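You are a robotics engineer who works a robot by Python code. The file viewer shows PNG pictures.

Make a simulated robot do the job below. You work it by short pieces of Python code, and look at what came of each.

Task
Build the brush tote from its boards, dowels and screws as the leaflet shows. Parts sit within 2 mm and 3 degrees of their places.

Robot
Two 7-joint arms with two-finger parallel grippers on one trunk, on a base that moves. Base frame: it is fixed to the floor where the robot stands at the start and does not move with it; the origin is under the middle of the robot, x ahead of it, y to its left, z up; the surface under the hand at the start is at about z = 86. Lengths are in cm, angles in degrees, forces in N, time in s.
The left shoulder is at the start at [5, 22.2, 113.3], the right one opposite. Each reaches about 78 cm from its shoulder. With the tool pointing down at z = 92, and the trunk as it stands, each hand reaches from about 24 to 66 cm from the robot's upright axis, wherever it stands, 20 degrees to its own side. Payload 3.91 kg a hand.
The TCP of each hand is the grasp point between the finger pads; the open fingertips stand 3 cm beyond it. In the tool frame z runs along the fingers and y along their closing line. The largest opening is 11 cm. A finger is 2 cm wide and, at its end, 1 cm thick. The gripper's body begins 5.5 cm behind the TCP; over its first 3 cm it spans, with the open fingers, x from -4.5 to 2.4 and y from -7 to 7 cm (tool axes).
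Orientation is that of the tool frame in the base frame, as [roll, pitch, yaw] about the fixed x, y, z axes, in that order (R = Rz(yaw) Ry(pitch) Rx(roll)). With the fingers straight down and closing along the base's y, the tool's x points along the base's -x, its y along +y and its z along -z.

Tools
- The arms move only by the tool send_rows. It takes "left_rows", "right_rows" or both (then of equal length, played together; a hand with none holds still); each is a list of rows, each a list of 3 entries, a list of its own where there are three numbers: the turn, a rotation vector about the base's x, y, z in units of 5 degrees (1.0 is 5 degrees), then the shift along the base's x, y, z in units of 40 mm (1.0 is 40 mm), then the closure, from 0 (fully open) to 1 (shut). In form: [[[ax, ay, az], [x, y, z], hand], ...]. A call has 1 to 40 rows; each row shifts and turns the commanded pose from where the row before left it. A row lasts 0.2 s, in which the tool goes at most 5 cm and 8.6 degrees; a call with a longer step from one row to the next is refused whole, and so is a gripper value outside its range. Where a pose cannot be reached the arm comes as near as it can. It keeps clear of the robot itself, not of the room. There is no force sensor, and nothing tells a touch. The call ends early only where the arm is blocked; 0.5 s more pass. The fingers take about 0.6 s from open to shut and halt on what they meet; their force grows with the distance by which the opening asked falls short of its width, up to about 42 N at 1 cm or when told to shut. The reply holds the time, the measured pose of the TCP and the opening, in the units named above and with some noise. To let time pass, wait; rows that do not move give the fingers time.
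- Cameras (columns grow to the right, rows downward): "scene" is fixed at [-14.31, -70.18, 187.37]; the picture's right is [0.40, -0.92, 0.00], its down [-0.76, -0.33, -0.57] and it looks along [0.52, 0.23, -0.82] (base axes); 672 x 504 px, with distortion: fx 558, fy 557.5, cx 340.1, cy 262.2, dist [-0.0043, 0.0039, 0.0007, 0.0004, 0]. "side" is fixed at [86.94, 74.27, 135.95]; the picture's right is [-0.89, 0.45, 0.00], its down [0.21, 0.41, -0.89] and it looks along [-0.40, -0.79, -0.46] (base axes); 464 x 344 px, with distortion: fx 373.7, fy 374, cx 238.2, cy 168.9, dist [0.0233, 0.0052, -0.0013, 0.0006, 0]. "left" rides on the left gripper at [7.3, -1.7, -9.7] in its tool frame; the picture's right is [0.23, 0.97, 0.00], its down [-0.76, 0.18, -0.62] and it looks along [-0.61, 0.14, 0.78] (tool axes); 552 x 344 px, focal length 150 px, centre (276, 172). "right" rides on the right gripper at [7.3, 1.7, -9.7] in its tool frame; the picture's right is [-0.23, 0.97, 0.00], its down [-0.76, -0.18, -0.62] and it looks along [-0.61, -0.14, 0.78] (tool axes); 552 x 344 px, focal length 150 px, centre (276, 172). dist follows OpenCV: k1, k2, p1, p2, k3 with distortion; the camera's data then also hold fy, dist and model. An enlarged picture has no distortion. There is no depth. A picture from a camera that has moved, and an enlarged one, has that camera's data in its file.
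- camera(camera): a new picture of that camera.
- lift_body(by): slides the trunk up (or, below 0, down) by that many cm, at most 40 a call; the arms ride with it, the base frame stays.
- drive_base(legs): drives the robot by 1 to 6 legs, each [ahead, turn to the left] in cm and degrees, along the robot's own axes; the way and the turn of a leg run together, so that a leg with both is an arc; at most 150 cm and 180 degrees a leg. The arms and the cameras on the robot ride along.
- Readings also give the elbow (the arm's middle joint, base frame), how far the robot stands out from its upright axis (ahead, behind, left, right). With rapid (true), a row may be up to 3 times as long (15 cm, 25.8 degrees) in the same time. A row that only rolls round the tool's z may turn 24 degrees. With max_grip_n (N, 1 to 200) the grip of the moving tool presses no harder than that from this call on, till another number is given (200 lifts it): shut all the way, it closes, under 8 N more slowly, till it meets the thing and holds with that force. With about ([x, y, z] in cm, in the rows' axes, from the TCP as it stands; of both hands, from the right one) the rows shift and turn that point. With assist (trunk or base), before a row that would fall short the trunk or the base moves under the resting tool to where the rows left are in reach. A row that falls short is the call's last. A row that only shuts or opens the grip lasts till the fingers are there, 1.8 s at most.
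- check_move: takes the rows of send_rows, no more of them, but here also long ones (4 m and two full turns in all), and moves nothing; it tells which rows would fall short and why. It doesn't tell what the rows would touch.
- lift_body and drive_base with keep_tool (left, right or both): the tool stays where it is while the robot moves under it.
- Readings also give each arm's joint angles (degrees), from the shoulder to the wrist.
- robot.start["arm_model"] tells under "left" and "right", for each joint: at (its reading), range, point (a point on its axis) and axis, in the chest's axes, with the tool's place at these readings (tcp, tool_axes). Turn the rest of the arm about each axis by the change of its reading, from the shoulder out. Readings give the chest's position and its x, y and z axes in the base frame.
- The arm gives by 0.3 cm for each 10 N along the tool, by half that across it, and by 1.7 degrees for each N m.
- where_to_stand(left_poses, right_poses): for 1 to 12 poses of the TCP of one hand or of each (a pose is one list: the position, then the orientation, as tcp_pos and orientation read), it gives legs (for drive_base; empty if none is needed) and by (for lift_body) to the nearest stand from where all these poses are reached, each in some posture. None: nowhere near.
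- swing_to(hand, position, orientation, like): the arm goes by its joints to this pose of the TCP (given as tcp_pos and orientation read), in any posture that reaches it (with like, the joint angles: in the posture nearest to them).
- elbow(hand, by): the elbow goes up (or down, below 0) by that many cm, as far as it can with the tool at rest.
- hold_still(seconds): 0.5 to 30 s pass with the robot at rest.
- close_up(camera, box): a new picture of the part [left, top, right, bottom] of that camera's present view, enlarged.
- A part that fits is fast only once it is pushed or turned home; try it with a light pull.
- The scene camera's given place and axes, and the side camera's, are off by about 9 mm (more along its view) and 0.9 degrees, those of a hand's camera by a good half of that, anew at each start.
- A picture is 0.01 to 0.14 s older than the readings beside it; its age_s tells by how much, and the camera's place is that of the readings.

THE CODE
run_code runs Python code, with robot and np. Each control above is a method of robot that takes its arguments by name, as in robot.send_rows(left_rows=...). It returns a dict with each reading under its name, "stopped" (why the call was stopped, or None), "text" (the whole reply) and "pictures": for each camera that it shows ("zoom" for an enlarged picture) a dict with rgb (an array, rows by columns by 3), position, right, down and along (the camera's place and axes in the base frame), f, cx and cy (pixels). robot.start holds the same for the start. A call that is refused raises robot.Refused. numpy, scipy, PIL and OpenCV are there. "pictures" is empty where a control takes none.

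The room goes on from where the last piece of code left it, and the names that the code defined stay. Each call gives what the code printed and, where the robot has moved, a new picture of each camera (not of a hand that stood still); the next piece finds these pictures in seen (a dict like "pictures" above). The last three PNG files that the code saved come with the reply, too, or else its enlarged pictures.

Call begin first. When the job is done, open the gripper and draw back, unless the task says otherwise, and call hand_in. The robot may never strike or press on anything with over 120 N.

Request:
begin()

```text
The code runs in /workdir/runs/start0.
t: 0.0
left_tcp_pos: [46.3, 6.18, 117.15]
left_orientation: [-179.9, 0.0, -179.9]
left_grip_width: 10.99
left_joint angles: [117.6, 16.3, -87.8, 71.4, -67.2, 107.3, -120.7]
left_elbow: [30.77, 28.51, 127.11]
right_tcp_pos: [32.39, -33.49, 120.67]
right_orientation: [-179.9, 0.0, -180.0]
right_grip_width: 11.0
right_joint angles: [-5.1, 123.9, 35.2, 102.9, -49.0, 105.6, -148.9]
right_elbow: [8.23, -46.15, 130.72]
trunk travel left (down, up): [-37.5, 10.7]
robot x, y, heading: [-0.0, 0.05, 0.0]
stands out: [51.0, 29.3, 34.9, 53.6]
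chest position: [0.05, -0.08, 113.32]
chest axes: [[1.0, 0.0, 0.0], [0.0, 1.0, 0.0], [0.0, 0.0, 1.0]]
at 0 s; pictures: scene, right, left, side
```

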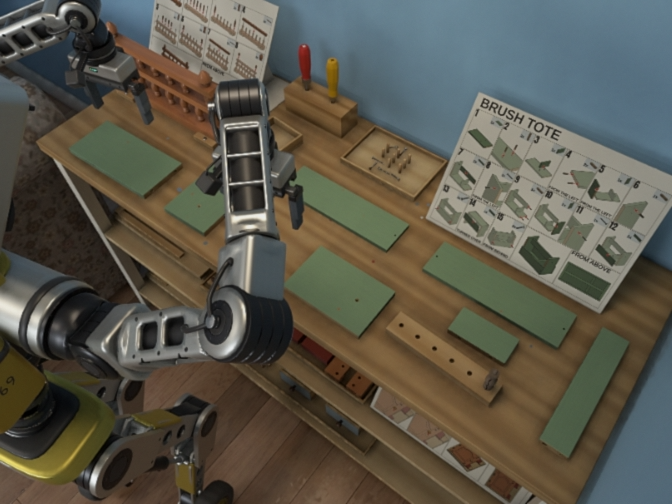

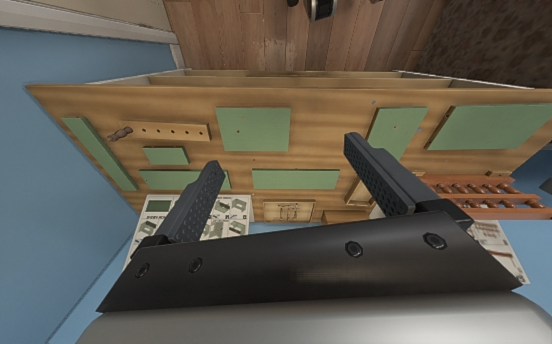

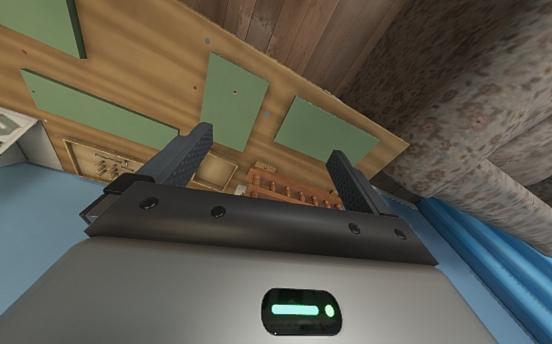

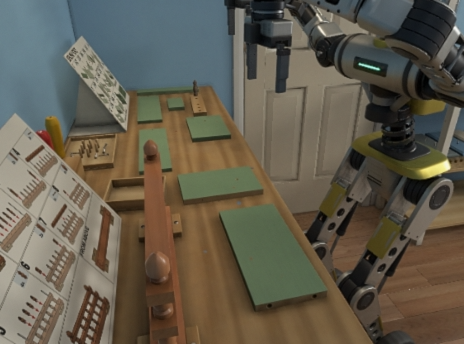

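```python
from PIL import Image
import cv2
def save(p,name,scale=1):
    im=Image.fromarray(p['rgb'] if isinstance(p,dict) else p)
    if scale!=1: im=im.resize((int(im.width*scale),int(im.height*scale)),Image.LANCZOS)
    im.save(name)
r=robot.close_up(camera='scene',box=[420,85,672,320])
print(r['text'])
z=r['pictures']['zoom']; print(z['rgb'].shape, {k:v for k,v in z.items() if k!='rgb'})
print(robot.start.keys())
print(robot.start['arm_model'])
```

```text
2.15 times; it has an f, cx and cy of its own
(506, 672, 3) {'position': array([-14.31, -70.18, 187.37]), 'right': array([ 0.399 , -0.9169,  0.    ]), 'down': array([-0.7553, -0.3287, -0.5669]), 'along': array([ 0.5198,  0.2262, -0.8238]), 'f': 1197.4, 'cx': -79.5, 'cy': 381.3, 'age_s': 0.015}
dict_keys(['stopped', 'text', 't', 'left_tcp_pos', 'left_orientation', 'left_grip_width', 'left_joint angles', 'left_elbow', 'right_tcp_pos', 'right_orientation', 'right_grip_width', 'right_joint angles', 'right_elbow', 'trunk travel left (down, up)', 'robot x, y, heading', 'stands out', 'chest position', 'chest axes', 'pictures', 'arm_model'])
{'left': {'at': [117.64, 16.27, -87.8, 71.44, -67.2, 107.26, -120.73], 'range': [[-66.0, 170.0], [-23.0, 147.0], [-147.0, 147.0], [2.0, 144.0], [-164.0, 164.0], [-115.0, 115.0], [-172.0, 172.0]], 'point': [[5.0, 15.78, 0.0], [5.0, 22.22, 0.0], [12.59, 24.73, 3.98], [30.77, 28.64, 13.58], [36.74, 22.23, 17.06], [46.31, 6.17, 22.88], [46.32, 6.16, 17.38]], 'axis': [[0.0, -1.0, 0.0], [-0.464, 0.0, 0.8859], [-0.8504, -0.2802, -0.4454], [0.4732, -0.0369, -0.8802], [-0.4889, 0.8201, -0.2972], [0.8589, 0.5121, -0.0001], [-0.0003, 0.0005, 1.0]], 'slides': [False, False, False, False, False, False, False], 'tcp': [46.32, 6.16, 3.88], 'tool_axes': [[-1.0, -0.0013, -0.0003], [-0.0013, 1.0, -0.0005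], [0.0003, -0.0005, -1.0]]}, 'right': {'at': [-5.14, 123.93, 35.17, 102.88, -49.0, 105.56, -148.89], 'range': [[-66.0, 170.0], [-23.0, 147.0], [-147.0, 147.0], [2.0, 144.0], [-164.0, 164.0], [-115.0, 115.0], [-172.0, 172.0]], 'point': [[5.0, -15.78, 0.0], [5.0, -22.22, 0.0], [5.45, -29.63, 4.96], [8.2, -46.27, 17.35], [16.28, -43.15, 21.09], [32.42, -33.39, 26.35], [32.42, -33.39, 20.85]], 'axis': [[0.0, -1.0, 0.0], [-0.996, 0.0, 0.0897], [0.05, -0.8297, 0.556], [-0.5129, 0.4563, 0.7271], [0.8243, 0.4984, 0.2686], [-0.5175, 0.8557, 0.0002], [0.0001, 0.0003, -1.0]], 'slides': [False, False, False, False, False, False, False], 'tcp': [32.43, -33.39, 7.35], 'tool_axes': [[-1.0, -0.0009, -0.0001], [-0.0009, 1.0, 0.0003], [0.0001, 0.0003, -1.0]]}}
at 0 s; pictures: 002_zoom.png
```

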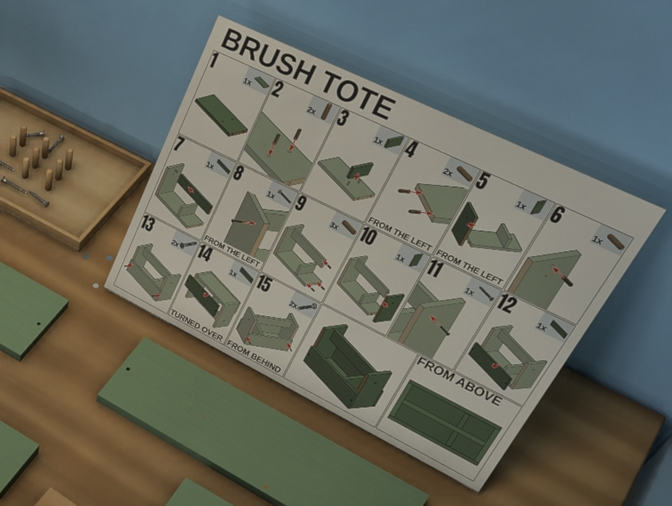

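```python
def proj(p,X):
    X=np.atleast_2d(np.array(X,float))-p['position']
    x=X@p['right'];y=X@p['down'];z=X@p['along']
    fy=p.get('fy',p['f'])
    return np.c_[p['f']*x/z+p['cx'],fy*y/z+p['cy']]
def ray(p,u,v):
    fy=p.get('fy',p['f'])
    x=(u-p['cx'])/p['f'];y=(v-p['cy'])/fy
    if 'dist' in p and p['dist'] is not None:
        q=cv2.undistortPoints(np.array([[[x,y]]],float),np.eye(3),np.array(p['dist'],float))[0,0];x,y=q
    d=p['along']+x*p['right']+y*p['down'];return d/np.linalg.norm(d)
def onz(p,u,v,z):
    d=ray(p,u,v);return p['position']+d*(z-p['position'][2])/d[2]
z0=z
# leaflet corners in z0
C=np.array([[219,15],[666,208],[479,492],[104,288]],float)
# to normalized
Cn=np.c_[(C[:,0]-z0['cx'])/z0['f'],(C[:,1]-z0['cy'])/z0['f']]
W,H=2400,1680
Hm=cv2.getPerspectiveTransform(np.float32([[0,0],[W,0],[W,H],[0,H]]),np.float32(Cn))
acc=np.zeros((H,W,3));wt=np.zeros((H,W,1))
for x0 in (420,495,560):
  for y0 in (88,145,200,240):
    zz=robot.close_up(camera='scene',box=[x0,y0,x0+112,y0+84])['pictures']['zoom']
    K=np.array([[zz['f'],0,zz['cx']],[0,zz['f'],zz['cy']],[0,0,1]])
    M=K@Hm
    im=cv2.warpPerspective(zz['rgb'],M,(W,H),flags=cv2.INTER_CUBIC|cv2.WARP_INVERSE_MAP)
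    m=np.zeros(zz['rgb'].shape[:2],np.float32);m[4:-4,4:-4]=1
    mk=cv2.warpPerspective(m,M,(W,H),flags=cv2.INTER_LINEAR|cv2.WARP_INVERSE_MAP)[...,None]
    acc+=im*mk;wt+=mk
print(zz['f'],zz['rgb'].shape)
L=(acc/np.maximum(wt,1e-3)).clip(0,255).astype(np.uint8)
L=(L.astype(float)*1.4).clip(0,255).astype(np.uint8)
save(L,'leaf.png')
save(L[180:720,:1230],'a.png');save(L[180:720,1170:],'b.png');save(L[660:1170,:1230],'c.png')
```

```text
3343.9 (506, 672, 3)
at 0 s; pictures: a.png, b.png, c.png
```

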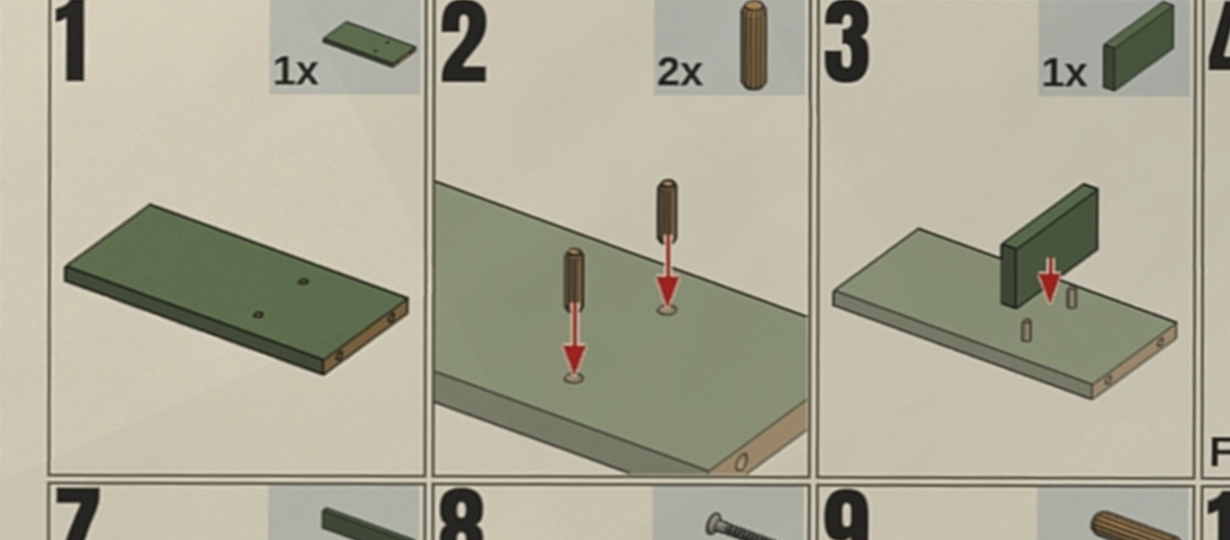

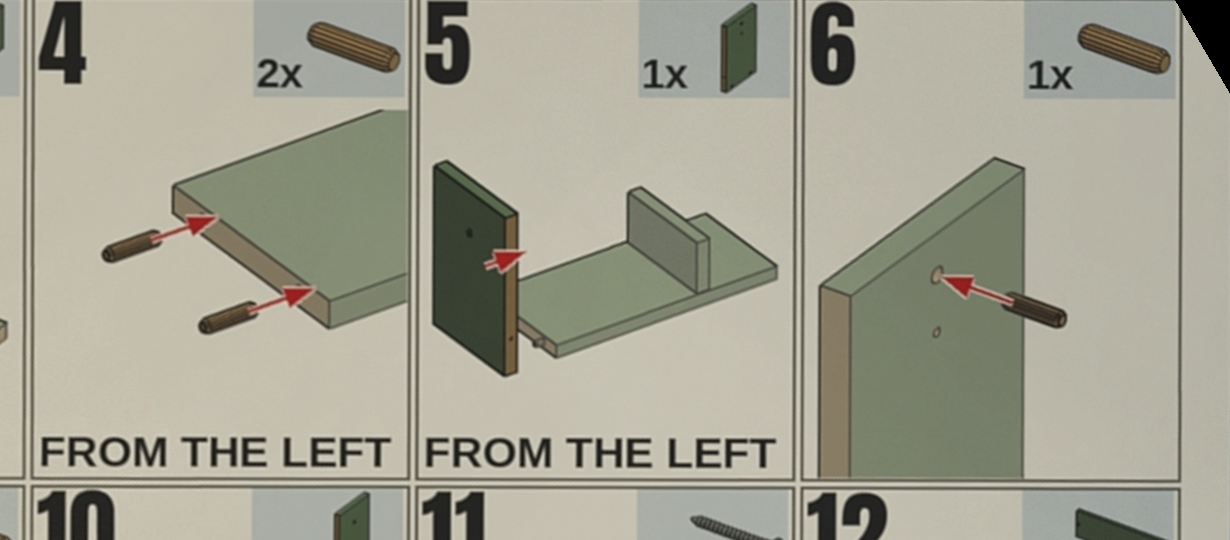

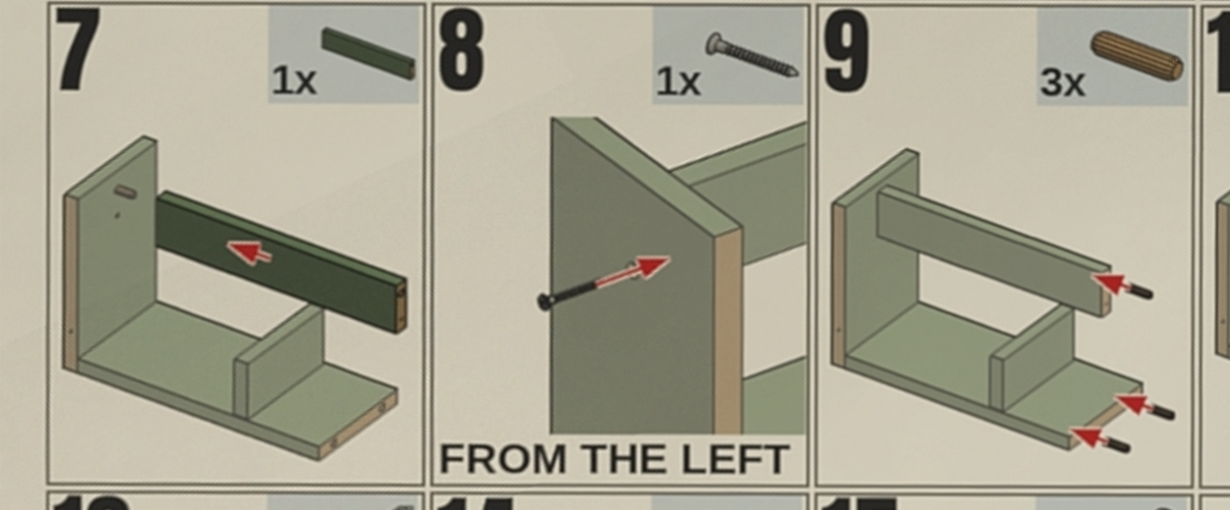

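```python
save(L[660:1170,1170:],'a.png');save(L[1130:,:1230],'b.png');save(L[1130:,1170:],'c.png')
```

```text
at 0 s; pictures: a.png, b.png, c.png
```

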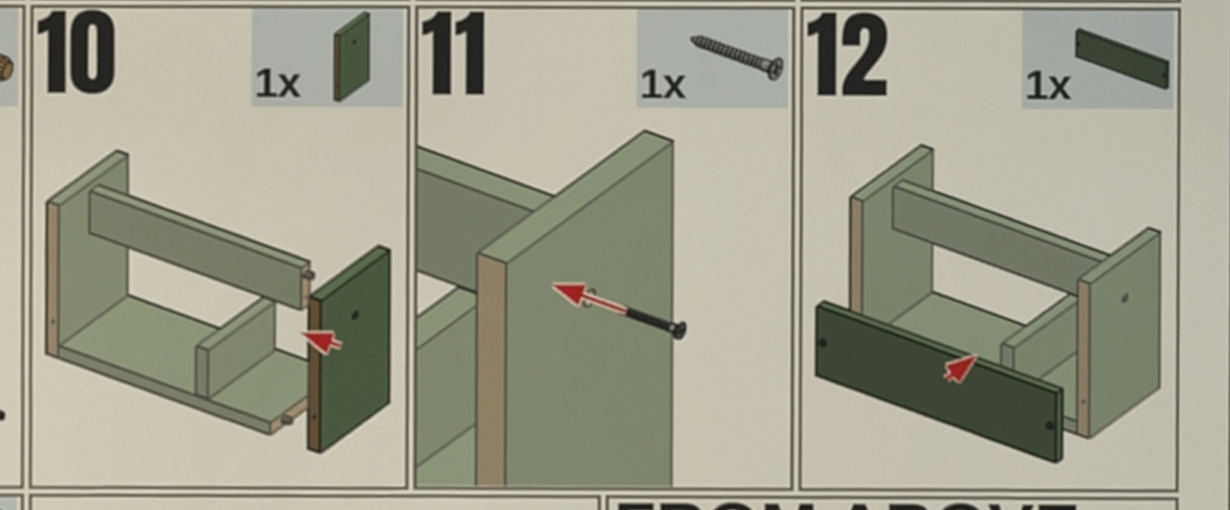

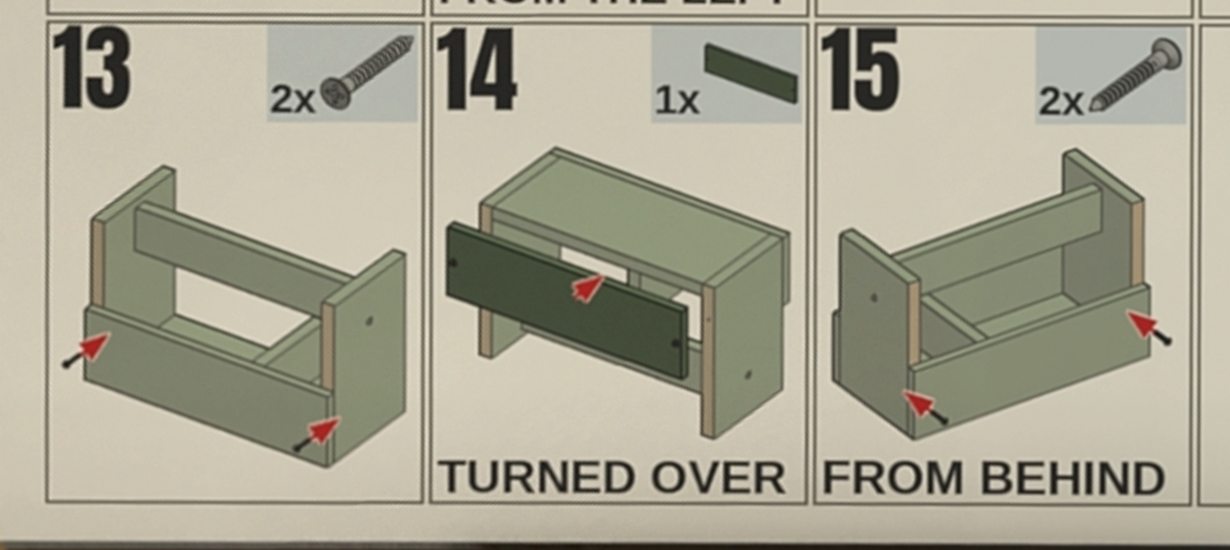

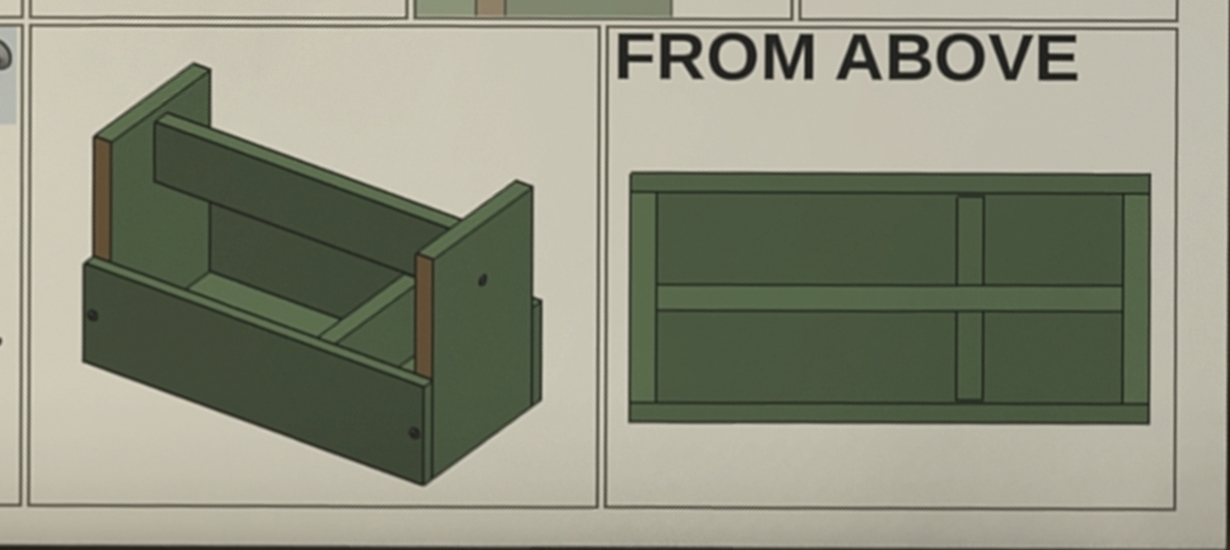

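```python
def cu(cam,box,name=None):
    z=robot.close_up(camera=cam,box=[int(round(b)) for b in box])['pictures']['zoom']
    if name: save(z,name)
    return z
za=cu('scene',[338,118,450,202],'a.png')
zb=cu('scene',[255,35,395,140],'b.png')
zc=cu('scene',[375,295,535,415],'c.png')
```

```text
at 0 s; pictures: a.png, b.png, c.png
```

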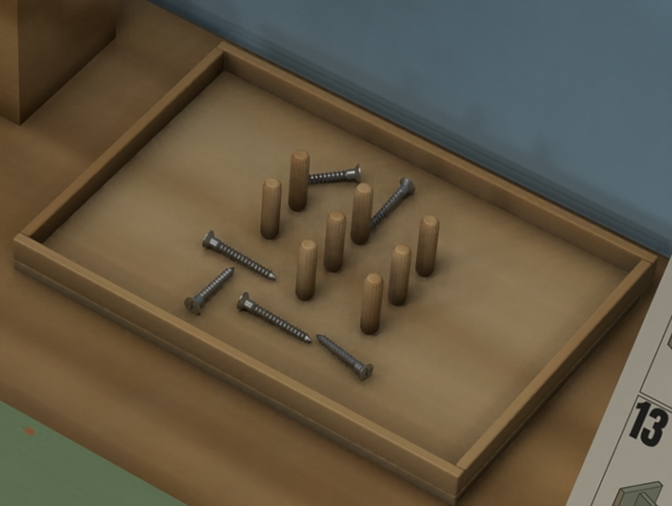

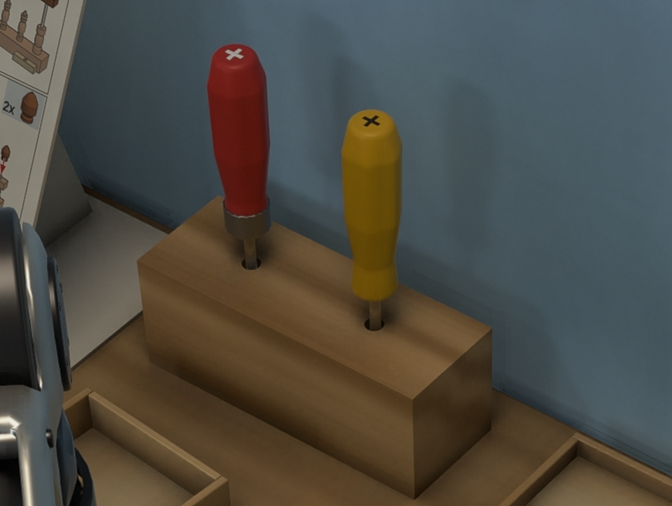

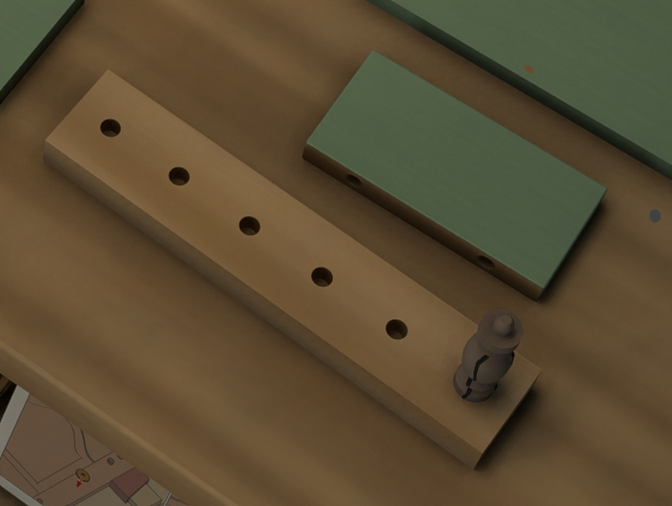

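```python
za=cu('scene',[30,0,300,240],'a.png')
zb=cu('side',[40,70,280,250],'b.png')
zc=cu('side',[180,150,380,320],'c.png')
```

```text
at 0 s; pictures: a.png, b.png, c.png
```

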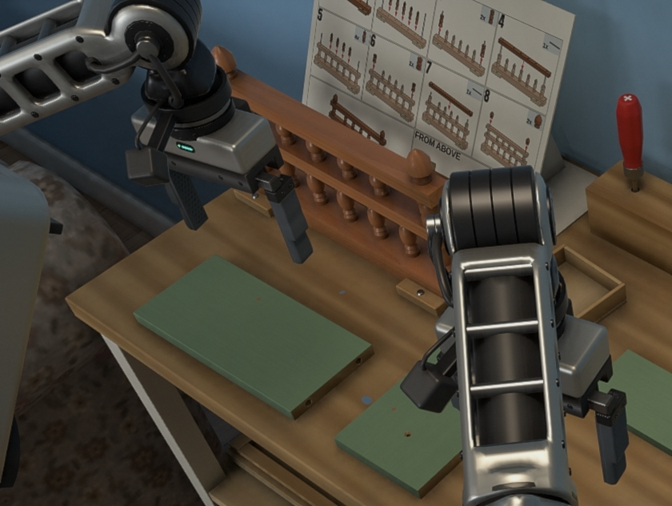

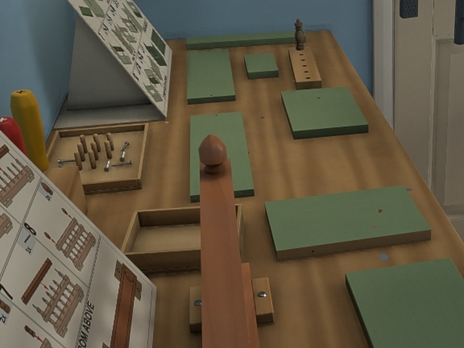

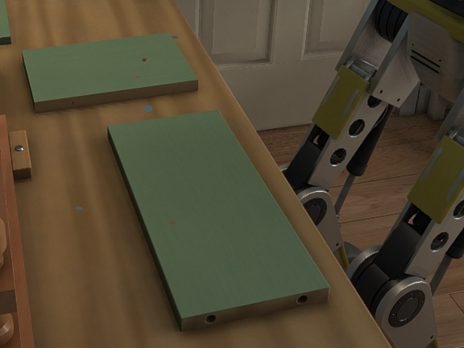

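```python
import time, os
from scipy.spatial.transform import Rotation as Rot
from scipy.optimize import least_squares
np.set_printoptions(precision=3,suppress=True,linewidth=150)
def Reul(o): return Rot.from_euler('xyz',o,degrees=True).as_matrix()
def eul(R): return Rot.from_matrix(R).as_euler('xyz',degrees=True)
def Rv(v): return Rot.from_rotvec(np.radians(np.array(v,float))).as_matrix()
def rv(R): return np.degrees(Rot.from_matrix(R).as_rotvec())
r=robot.camera(camera='right'); print(r['text']); print(r.keys()); print({k:v for k,v in r['pictures']['right'].items() if k!='rgb'})
for i in range(5):
    r=robot.hold_still(seconds=0.5); print(r['left_tcp_pos'],r['left_orientation'],r['right_tcp_pos'],r['right_orientation'],r['right_joint angles'],r['robot x, y, heading'],r['chest position'])
print({k:v for k,v in robot.start['pictures']['scene'].items() if k!='rgb'})
print({k:v for k,v in robot.start['pictures']['side'].items() if k!='rgb'})
S=robot.start['pictures']['scene']
for n,(u,v) in dict(tl=(37,143),fr=(580,500),base1=(69,149),base2=(104,123),base3=(180,162),base4=(144,192),e1=(285,287),e2=(321,247),e3=(396,293),e4=(360,336),tray=(392,160),red=(306,88),yel=(333,102),rail1=(606,328),rail2=(630,340),rail3=(568,457),rail4=(540,440)).items(): print(n,onz(S,u,v,87.5))
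```

```text
taken
dict_keys(['stopped', 'text', 'taken', 'pictures'])
{'position': array([ 25.12, -31.6 , 130.54]), 'right': array([0.226, 0.974, 0.   ]), 'down': array([ 0.761, -0.177,  0.624]), 'along': array([ 0.608, -0.141, -0.782]), 'f': 150.5, 'cx': 276.0, 'cy': 172.0, 'age_s': 0.04}
[46.3, 6.18, 117.16] [-179.9, 0.0, -179.9] [32.39, -33.49, 120.68] [-179.9, 0.0, -180.0] [-5.1, 123.9, 35.2, 102.9, -49.0, 105.6, -148.9] [-0.0, 0.05, 0.0] [0.05, -0.08, 113.32]
[46.3, 6.18, 117.15] [-179.9, 0.0, -179.9] [32.39, -33.48, 120.67] [-179.9, 0.0, -180.0] [-5.1, 123.9, 35.2, 102.9, -49.0, 105.6, -148.9] [-0.0, 0.05, 0.0] [0.05, -0.08, 113.32]
[46.3, 6.18, 117.15] [-179.9, 0.0, -179.9] [32.39, -33.49, 120.67] [-179.9, 0.0, -180.0] [-5.1, 123.9, 35.2, 102.9, -49.0, 105.6, -148.9] [-0.0, 0.05, 0.0] [0.05, -0.08, 113.32]
[46.3, 6.18, 117.15] [-179.9, 0.0, -179.9] [32.39, -33.49, 120.67] [-179.9, 0.0, -180.0] [-5.1, 123.9, 35.2, 102.9, -49.0, 105.6, -148.9] [-0.0, 0.05, 0.0] [0.05, -0.08, 113.32]
[46.3, 6.18, 117.15] [-179.9, 0.0, -179.9] [32.39, -33.49, 120.67] [-179.9, 0.0, -180.0] [-5.1, 123.9, 35.2, 102.9, -49.0, 105.6, -148.9] [-0.0, 0.05, 0.0] [0.05, -0.08, 113.32]
{'position': array([-14.31, -70.18, 187.37]), 'right': array([ 0.399, -0.917,  0.   ]), 'down': array([-0.755, -0.329, -0.567]), 'along': array([ 0.52 ,  0.226, -0.824]), 'f': 558.0, 'cx': 340.1, 'cy': 262.2, 'fy': 557.5, 'dist': array([-0.004,  0.004,  0.001,  0.   ,  0.   ]), 'model': 'radial', 'age_s': 0.015}
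{'position': array([ 86.94,  74.27, 135.95]), 'right': array([-0.893,  0.449,  0.   ]), 'down': array([ 0.208,  0.413, -0.887]), 'along': array([-0.398, -0.792, -0.462]), 'f': 373.7, 'cx': 238.2, 'cy': 168.9, 'fy': 374.0, 'dist': array([ 0.023,  0.005, -0.001,  0.001,  0.   ]), 'model': 'radial', 'age_s': 0.038}
tl [51.762 42.986 87.5  ]
fr [ 20.304 -99.054  87.5  ]
base1 [53.269 34.058 87.5  ]
base2 [64.726 31.907 87.5  ]
base3 [60.565  5.745 87.5  ]
base4 [48.708  8.18  87.5  ]
e1 [ 38.247 -34.64   87.5  ]
e2 [ 50.768 -37.248  87.5  ]
e3 [ 46.194 -56.608  87.5  ]
e4 [ 33.919 -53.512  87.5  ]
tray [ 82.178 -42.266  87.5  ]
red [ 98.719 -10.681  87.5  ]
yel [ 96.322 -19.931  87.5  ]
rail1 [ 55.314 -98.158  87.5  ]
rail2 [  54.477 -102.926   87.5  ]
rail3 [ 26.638 -95.887  87.5  ]
rail4 [ 27.639 -90.759  87.5  ]
at 3 s; pictures: scene, side
```

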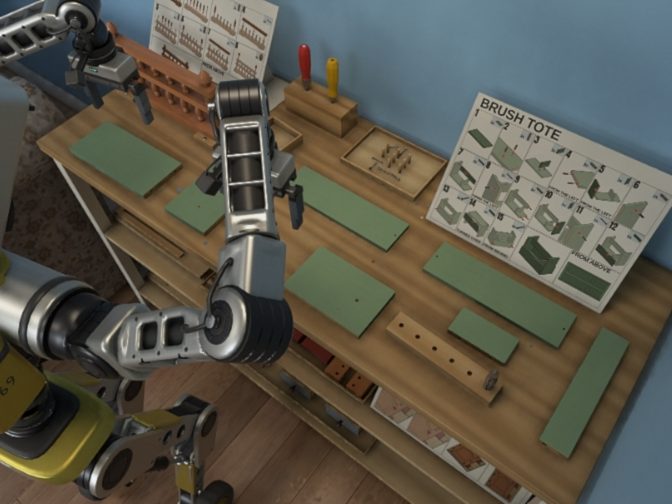

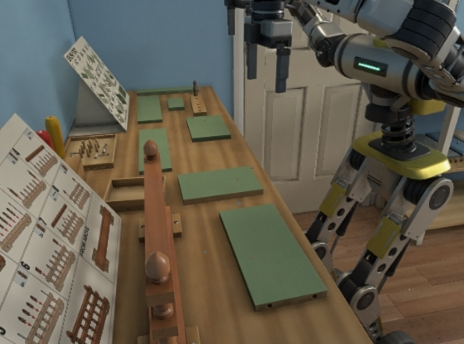

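```python
za=cu('scene',[50,10,190,130],'a.png')
zb=cu('side',[205,0,325,95],'b.png')
TH=np.radians(-12.5)
def projd(p,X):
    X=np.atleast_2d(np.array(X,float))-p['position']
    x=X@p['right']/(X@p['along']);y=X@p['down']/(X@p['along'])
    if p.get('dist') is not None:
        k1,k2,p1,p2,k3=p['dist'];r2=x*x+y*y;g=1+k1*r2+k2*r2*r2
        x,y=x*g+2*p1*x*y+p2*(r2+2*x*x),y*g+p1*(r2+2*y*y)+2*p2*x*y
    return np.c_[p['f']*x+p['cx'],p.get('fy',p['f'])*y+p['cy']]
def topdown(p,z=87.5,ur=(35,105),vr=(-100,60),s=8,grid=10):
    us=np.arange(ur[1],ur[0],-1/s);vs=np.arange(vr[1],vr[0],-1/s)
    V,U=np.meshgrid(vs,us)
    X=np.c_[(U*np.cos(TH)-V*np.sin(TH)).ravel(),(U*np.sin(TH)+V*np.cos(TH)).ravel(),np.full(U.size,z)]
    q=projd(p,X).astype(np.float32)
    im=cv2.remap(p['rgb'],q[:,0].reshape(U.shape),q[:,1].reshape(U.shape),cv2.INTER_CUBIC)
    im=(im*1.3).clip(0,255).astype(np.uint8)
    if grid:
      for u in np.arange(np.ceil(ur[0]/grid)*grid,ur[1],grid):
        y=int((ur[1]-u)*s);cv2.line(im,(0,y),(8,y),(255,255,0),1);cv2.putText(im,'%g'%u,(10,y+4),0,0.4,(255,255,0),1)
        for v in np.arange(np.ceil(vr[0]/grid)*grid,vr[1],grid): cv2.circle(im,(int((vr[1]-v)*s),y),1,(255,255,0),-1)
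      for v in np.arange(np.ceil(vr[0]/grid)*grid,vr[1],grid):
        x=int((vr[1]-v)*s);cv2.putText(im,'%g'%v,(x-8,12),0,0.4,(255,255,0),1)
    return im
save(topdown(S),'c.png')
```

```text
at 3 s; pictures: a.png, b.png, c.png
```

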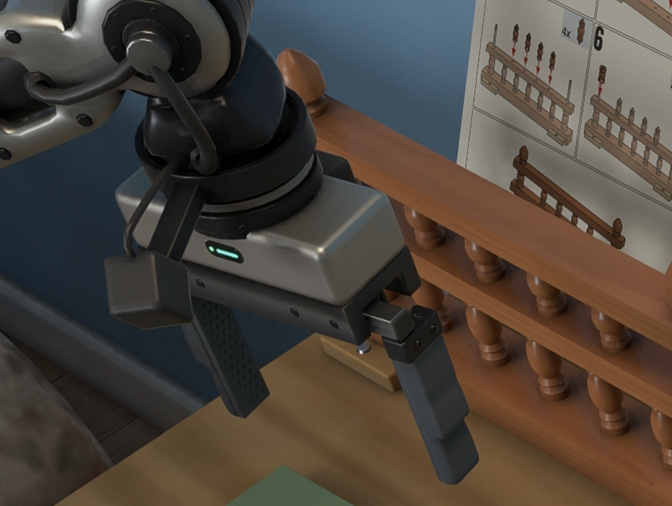

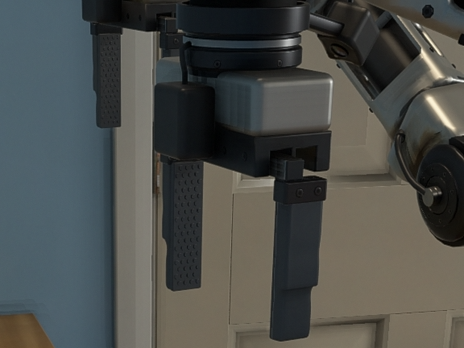

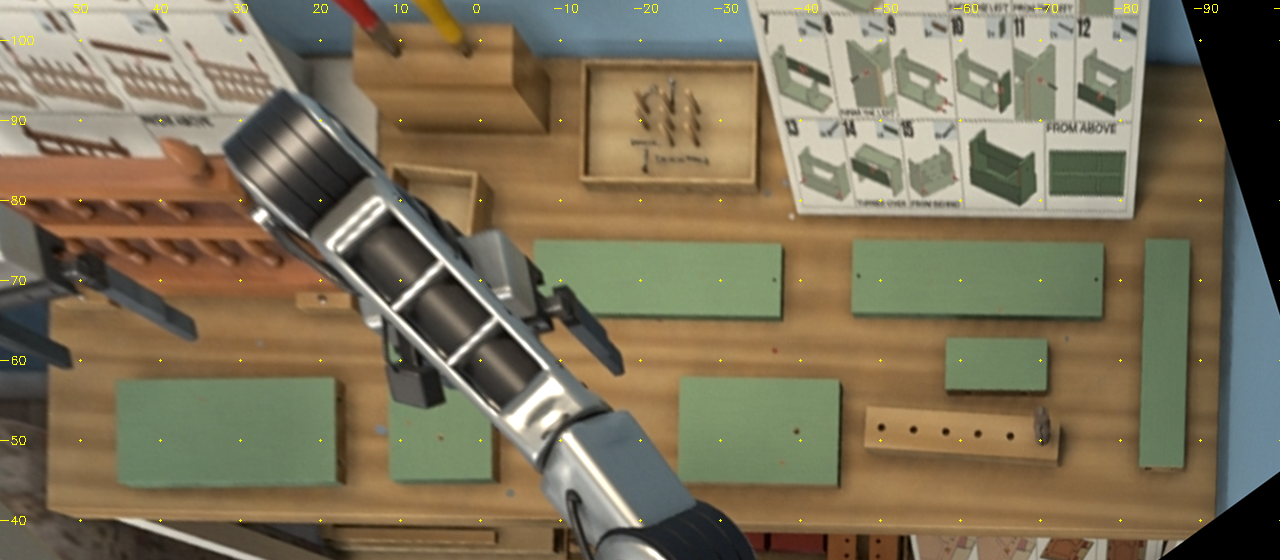

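```python
AM=robot.start['arm_model']
ST=robot.hold_still(seconds=0.5)
def upd(r):
    global ST
    if 'left_tcp_pos' in r: ST=r
    if r.get('stopped'): print('STOPPED:',r['stopped'])
    return r
def pose(h): return np.array(ST[h+'_tcp_pos'],float),Reul(ST[h+'_orientation'])
def jn(h): return np.array(ST[h+'_joint angles'],float)
def chest(): return np.array(ST['chest position'],float),np.array(ST['chest axes'],float).T
def fk_c(h,q,full=False):
    m=AM[h];R=np.eye(3);t=np.zeros(3);P=[];A=[]
    for i in range(7):
        a=np.array(m['axis'][i]);a=a/np.linalg.norm(a);p=np.array(m['point'][i])
        P.append(R@p+t);A.append(R@a)
        Ri=Rv(a*(q[i]-m['at'][i]))
        t=R@(p-Ri@p)+t;R=R@Ri
    tp=R@np.array(m['tcp'])+t;Rt=R@np.array(m['tool_axes']).T
    return (tp,Rt,np.array(P),np.array(A)) if full else (tp,Rt)
def fk(h,q,ch=None):
    c,Rc=ch or chest();p,R=fk_c(h,q);return c+Rc@p,Rc@R
def ik(h,p,R,q0,ch=None,margin=3,it=60):
    c,Rc=ch or chest();pc=Rc.T@(np.array(p)-c);Rr=Rc.T@R
    rg=np.array(AM[h]['range']);lo=rg[:,0]+margin;hi=rg[:,1]-margin
    q=np.clip(np.array(q0,float),lo,hi)
    for k in range(it):
        tp,Rt,P,A=fk_c(h,q,True)
        e=np.r_[pc-tp,20*np.radians(rv(Rr@Rt.T))]
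        if np.linalg.norm(e)<0.01: break
        J=np.r_[np.cross(A,tp-P).T,20*A.T]
        for _ in range(2):
            dq=np.degrees(J.T@np.linalg.solve(J@J.T+(1+0.05*e@e)*np.eye(6),e))
            blk=((q<=lo+1e-6)&(dq<0))|((q>=hi-1e-6)&(dq>0))
            if not blk.any(): break
            J[:,blk]=0
        q=np.clip(q+dq,lo,hi)
    return q,np.linalg.norm(e)
def ik_all(h,p,R,ch=None,n=20,seed=0):
    rs=np.random.RandomState(seed);rg=np.array(AM[h]['range']);out=[]
    for k in range(n):
        q,e=ik(h,p,R,jn(h) if k==0 else rs.uniform(rg[:,0],rg[:,1]),ch)
        if e<0.05: out.append((np.minimum(q-rg[:,0],rg[:,1]-q).min(),q))
    out.sort(key=lambda x:-x[0]);return out
CMD={h:list(pose(h)) for h in('left','right')};GR={'left':0.0,'right':0.0}
def sync(h=None):
    for k in ([h] if h else ['left','right']): CMD[k]=list(pose(k))
def mkrows(h,way,step=2.5,astep=6.0,g=None,minn=1):
    p0,R0=CMD[h];rows=[];g=GR[h] if g is None else g
    for p,R in way:
        p=p0 if p is None else np.array(p,float);R=R0 if R is None else R
        d=p-p0;w=rv(R@R0.T)
        n=max(minn,int(np.ceil(max(np.linalg.norm(d)/step,np.linalg.norm(w)/astep)-1e-9)))
        rows+= [[list(map(float,w/n/5)),list(map(float,d/n/4)),float(g)]]*n
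        p0,R0=p,R
    return rows,p0,R0
def play(h,rows,**kw):
    for i in range(0,len(rows),40):
        r=upd(robot.send_rows(**{h+'_rows':rows[i:i+40]},**kw))
        if r['stopped']: return r
    return r
def path(h,way,step=2.5,astep=6.0,**kw):
    rows,p,R=mkrows(h,way,step,astep)
    r=play(h,rows,**kw)
    if r['stopped']:
        print(r['text']);sync(h);raise RuntimeError('stopped')
    CMD[h]=[p,R];return r
def go(h,p=None,R=None,step=2.5,astep=6.0,**kw): return path(h,[(p,R)],step,astep,**kw)
def rel(h,d,step=2.5,**kw): return go(h,CMD[h][0]+np.array(d,float),None,step,**kw)
def grip(h,w,force=None,n=1):
    GR[h]=float(np.clip(1-w/11.0,0,1));kw={} if force is None else dict(max_grip_n=force)
    r=play(h,[[[0,0,0],[0,0,0],GR[h]]]*n,**kw);return r[h+'_grip_width']
def err(h):
    p,R=pose(h);return p-CMD[h][0],rv(R@CMD[h][1].T)
def show(h=None):
    for k in ([h] if h else ['left','right']):
        print(k,'T',B2T(pose(k)[0]),'err',*err(k),'w',ST[k+'_grip_width'],'q',jn(k))
RT=Rv([0,0,np.degrees(TH)])
def T2B(p): return RT@np.array(p,float)
def B2T(p): return RT.T@np.array(p,float)
for h in CMD: print(fk(h,jn(h))[0],pose(h)[0])
t0=time.time()
for d in ([0,0,3],[3,0,0],[0,-3,0],[-3,3,-3]):
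    rel('right',d);show('right');print(fk('right',jn('right'))[0]-pose('right')[0],ST['chest position'],ST['t'],ST['left_tcp_pos'])
print(time.time()-t0)
t0=time.time()
for i in range(5): z=cu('right',[0,0,184,115])
print(time.time()-t0,z['rgb'].shape,{k:v for k,v in z.items() if k!='rgb'})
print(ST['text'])
```

```text
[ 46.387   6.118 117.182] [ 46.3    6.18 117.15]
[ 32.458 -33.47  120.689] [ 32.39 -33.49 120.67]
right T [ 38.974 -25.55  123.69 ] err [0.13 0.11 0.02] [0. 0. 0.] w 11.0 q [  -5.2  127.2   36.9   97.4  -46.6  108.8 -150.7]
[-0.055 -0.038 -0.048] [0.05, -0.08, 113.32] 3.8 [46.3, 6.18, 117.15]
right T [ 41.876 -24.825 123.67 ] err [0.12 0.19 0.  ] [-0.   0.1  0.1] w 11.0 q [ -10.9  131.    37.6   91.4  -47.1  106.8 -154.2]
[ 0.033 -0.104 -0.021] [0.06, -0.08, 113.32] 4.6 [46.31, 6.18, 117.15]
right T [ 42.409 -27.831 123.62 ] err [-0.01  0.14 -0.05] [0.1 0.  0. ] w 11.0 q [ -10.   128.2   36.1   89.   -50.3  109.  -158.2]
[ 0.098 -0.078  0.06 ] [0.05, -0.07, 113.32] 5.5 [46.3, 6.18, 117.15]
right T [ 38.954 -25.554 120.66 ] err [ 0.11  0.11 -0.01] [-0.1 -0.1 -0. ] w 11.0 q [  -5.   123.9   35.1  103.   -49.1  105.5 -148.8]
[-0.034 -0.104  0.007] [0.05, -0.08, 113.32] 6.5 [46.29, 6.18, 117.16]
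1.6018257141113281
2.378809928894043 (344, 552, 3) {'position': array([ 25.09, -31.59, 130.52]), 'right': array([ 0.227,  0.974, -0.001]), 'down': array([ 0.76 , -0.177,  0.625]), 'along': array([ 0.609, -0.142, -0.781]), 'f': 450.2, 'cx': 825.6, 'cy': 514.5, 'age_s': 0.029}
t: 6.5
left_tcp_pos: [46.29, 6.18, 117.16]
left_orientation: [-179.9, 0.0, -179.9]
left_grip_width: 10.99
left_joint angles: [117.6, 16.3, -87.8, 71.4, -67.2, 107.3, -120.7]
left_elbow: [30.77, 28.51, 127.11]
right_tcp_pos: [32.5, -33.38, 120.66]
right_orientation: [-179.8, 0.1, -180.0]
right_grip_width: 11.0
right_joint angles: [-5.0, 123.9, 35.1, 103.0, -49.1, 105.5, -148.8]
right_elbow: [8.13, -46.2, 130.65]
right joints allow a turn about the tool's z of: [340.0, -30.0]
trunk travel left (down, up): [-37.5, 10.7]
robot x, y, heading: [-0.0, 0.05, 0.0]
stands out: [51.0, 29.3, 34.9, 53.6]
chest position: [0.05, -0.08, 113.32]
chest axes: [[1.0, 0.0, 0.0], [0.0, 1.0, 0.0], [0.0, 0.0, 1.0]]
at 7 s; pictures: scene, side, 037_zoom.png, 038_zoom.png, 039_zoom.png
```

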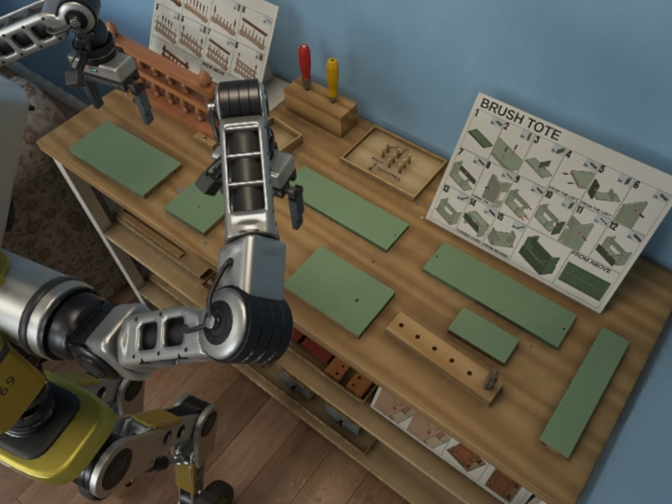

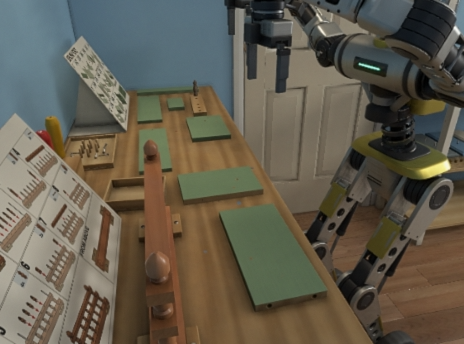

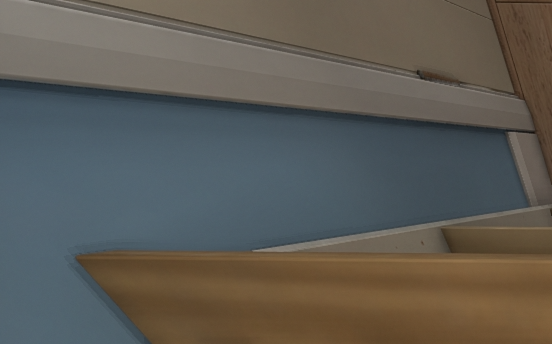

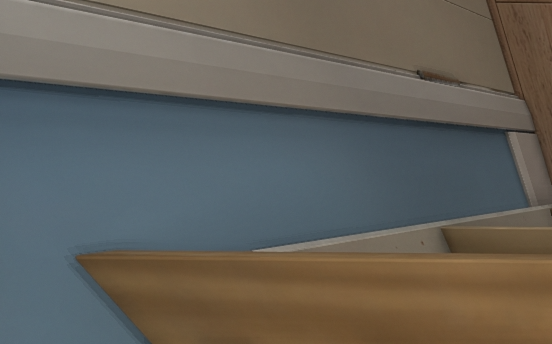

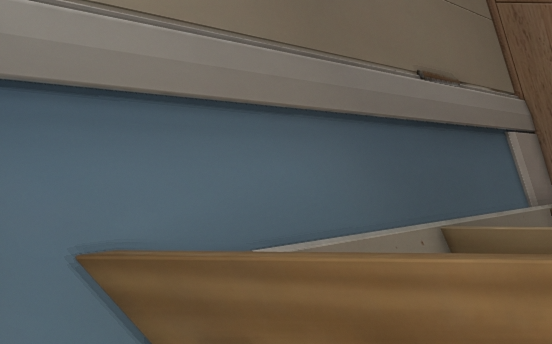

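```python
def pose(h): return RT.T@np.array(ST[h+'_tcp_pos'],float),RT.T@Reul(ST[h+'_orientation'])
def chest(): return RT.T@np.array(ST['chest position'],float),RT.T@np.array(ST['chest axes'],float).T
for h in CMD: CMD[h]=[RT.T@CMD[h][0],RT.T@CMD[h][1]]
CMD['right'][0]=CMD['right'][0]+RT.T@np.array([0.07,0.09,-0.01])
def mkrows(h,way,step=2.5,astep=6.0,g=None,minn=1):
    p0,R0=CMD[h];rows=[];g=GR[h] if g is None else g
    for p,R in way:
        p=p0 if p is None else np.array(p,float);R=R0 if R is None else R
        d=p-p0;w=rv(R@R0.T)
        n=max(minn,int(np.ceil(max(np.linalg.norm(d)/step,np.linalg.norm(w)/astep)-1e-9)))
        rows+= [[list(map(float,RT@w/n/5)),list(map(float,RT@d/n/4)),float(g)]]*n
        p0,R0=p,R
    return rows,p0,R0
def show(h=None):
    for k in ([h] if h else ['left','right']):
        e=err(k);print(k,np.round(pose(k)[0],2),'err',np.round(e[0],2),np.round(e[1],1),'w',ST[k+'_grip_width'],'q',np.round(jn(k)).astype(int))
R0=np.diag([-1.,1,-1])
def tool(yaw=0,tilt=0,roll=0): return Rv([0,0,yaw])@Rv([0,-tilt,0])@R0@Rv([0,0,roll])
def chk(h,way,step=20,astep=30):
    rows,_,_=mkrows(h,way,step,astep);return robot.check_move(**{h+'_rows':rows})['text']
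def tiny(): Image.new('RGB',(8,8)).save('t.png')
def mosaic(h,k=3,rows=2):
    W,H=552,344;tiles=[]
    for j in range(rows):
        for i in range(k):
            y0=int(j*H/k)
            tiles.append(cu(h,[i*W/k,y0,(i+1)*W/k,y0+int(np.ceil(H/k))]))
    return dict(h=h,tiles=tiles,meas=pose(h),cmd=(CMD[h][0].copy(),CMD[h][1].copy()),q=jn(h),w=ST[h+'_grip_width'])
CAL=[]
PS=[([45,-30,112],tool(0,0,0)),([52,-40,108],tool(0,-10,20)),([48,-42,104],tool(0,10,45)),([55,-30,106],tool(0,15,0)),([55,-35,112],tool(0,0,90)),([58,-28,104],tool(0,0,135)),([56,-35,108],tool(0,15,180))]
print(chk('right',PS))
```

```text
every row is in reach
at 7 s; pictures: scene, side
```

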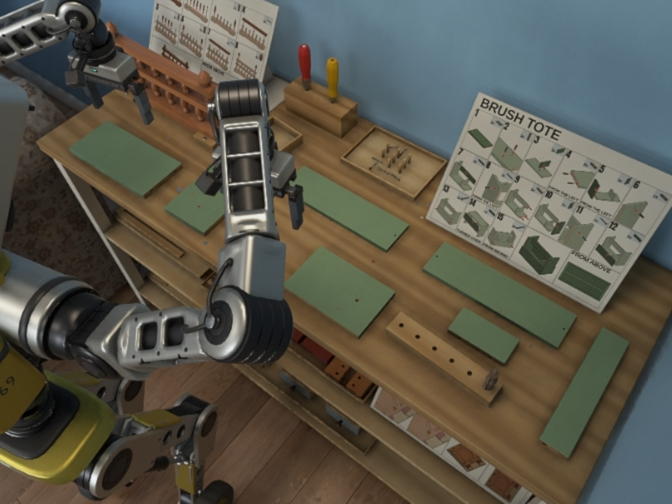

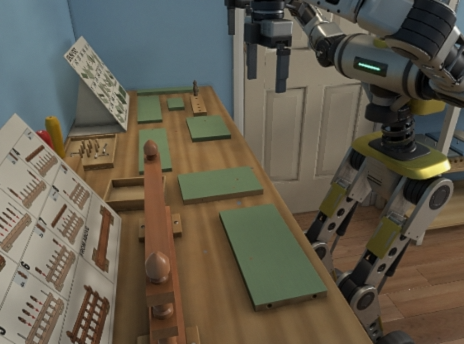

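```python
PS=[([45,-30,112],tool(0,0,0)),([52,-40,108],tool(0,-10,20)),([48,-42,104],tool(0,10,45)),([55,-30,106],tool(0,20,0)),([60,-36,106],tool(-10,35,10)),([62,-26,103],tool(-15,30,20)),([56,-30,112],tool(-25,30,10)),([58,-40,110],tool(-10,35,50)),([60,-35,108],tool(-10,45,90)),([62,-30,108],tool(-20,60,135)),([62,-35,106],tool(-10,70,180)),([58,-30,104],tool(0,45,180)),([56,-35,104],tool(0,20,180)),([55,-28,102],tool(0,0,135)),([55,-35,106],tool(0,0,90))]
print(chk('right',PS))
for p,R in PS:
    go('right',p,R);upd(robot.hold_still(seconds=0.5));show('right');CAL.append(mosaic('right'))
def sheet(m):
    t=m['tiles'];return np.vstack([np.hstack([x['rgb'] for x in t[i:i+3]]) for i in range(0,len(t),3)])
save(sheet(CAL[4]),'a.png',0.7);save(sheet(CAL[11]),'b.png',0.7)
```

```text
every row is in reach
right [ 44.98 -29.82 112.  ] err [-0.02  0.18  0.  ] [-0.1 -0.3  0.2] w 11.0 q [ -13  118   27  101  -61   95 -146]
right [ 51.98 -39.95 107.98] err [-0.02  0.05 -0.02] [ 0.4 -0.2 -0.1] w 11.0 q [ -35  125   24   66  -56   97 -154]
right [ 48.09 -42.11 104.02] err [ 0.09 -0.11  0.02] [ 0.2 -0.1  0.2] w 11.0 q [   8   94    6   96  -88   94 -117]
right [ 55.14 -29.82 106.03] err [0.14 0.18 0.03] [-0.  -0.1 -0.1] w 11.0 q [ -25  120   25   98  -76   66 -145]
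right [ 60.1  -36.03 106.03] err [ 0.1  -0.03  0.03] [0.  0.2 0.2] w 11.0 q [ -24  116   20   94  -90   54 -126]
right [ 61.94 -25.85 102.9 ] err [-0.06  0.15 -0.1 ] [-0.  -0.2  0.2] w 11.0 q [-40 135  27  92 -85  52 -97]
right [ 56.05 -29.81 111.82] err [ 0.05  0.19 -0.18] [-0.  -0.1 -0.2] w 11.0 q [ -20  129   24  100  -82   69 -103]
right [ 58.02 -39.89 109.9 ] err [ 0.02  0.11 -0.1 ] [ 0.1 -0.1  0.1] w 11.0 q [-12 111  16  93 -89  63 -94]
right [ 60.15 -34.93 107.97] err [ 0.15  0.07 -0.03] [ 0.3 -0.1  0.2] w 11.0 q [ -19  113   18  102 -105   52  -34]
right [ 62.11 -29.87 107.89] err [ 0.11  0.13 -0.11] [-0.1 -0.  -0. ] w 11.0 q [ -38  120   32  109 -135   61   48]
right [ 62.06 -34.94 105.9 ] err [ 0.06  0.06 -0.1 ] [-0.1  0.1  0. ] w 11.0 q [ -42   99   36  111 -157   48   83]
right [ 57.94 -29.83 103.79] err [-0.06  0.17 -0.21] [ 0.   0.  -0.1] w 11.0 q [ -34  103   35  112 -115   54   54]
right [ 56.11 -35.08 104.06] err [ 0.11 -0.08  0.06] [ 0.1 -0.3  0.1] w 11.0 q [-34 109  36  93 -84  72  28]
right [ 55.15 -27.99 102.  ] err [0.15 0.01 0.  ] [-0.1 -0.1 -0.1] w 11.0 q [-48 126  42  83 -66  82 -16]
right [ 55.05 -34.98 105.91] err [ 0.05  0.02 -0.09] [ 0.3  0.1 -0.2] w 11.0 q [-45 120  46  75 -69  92 -71]
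at 40 s; pictures: scene, right, side, a.png, b.png
```

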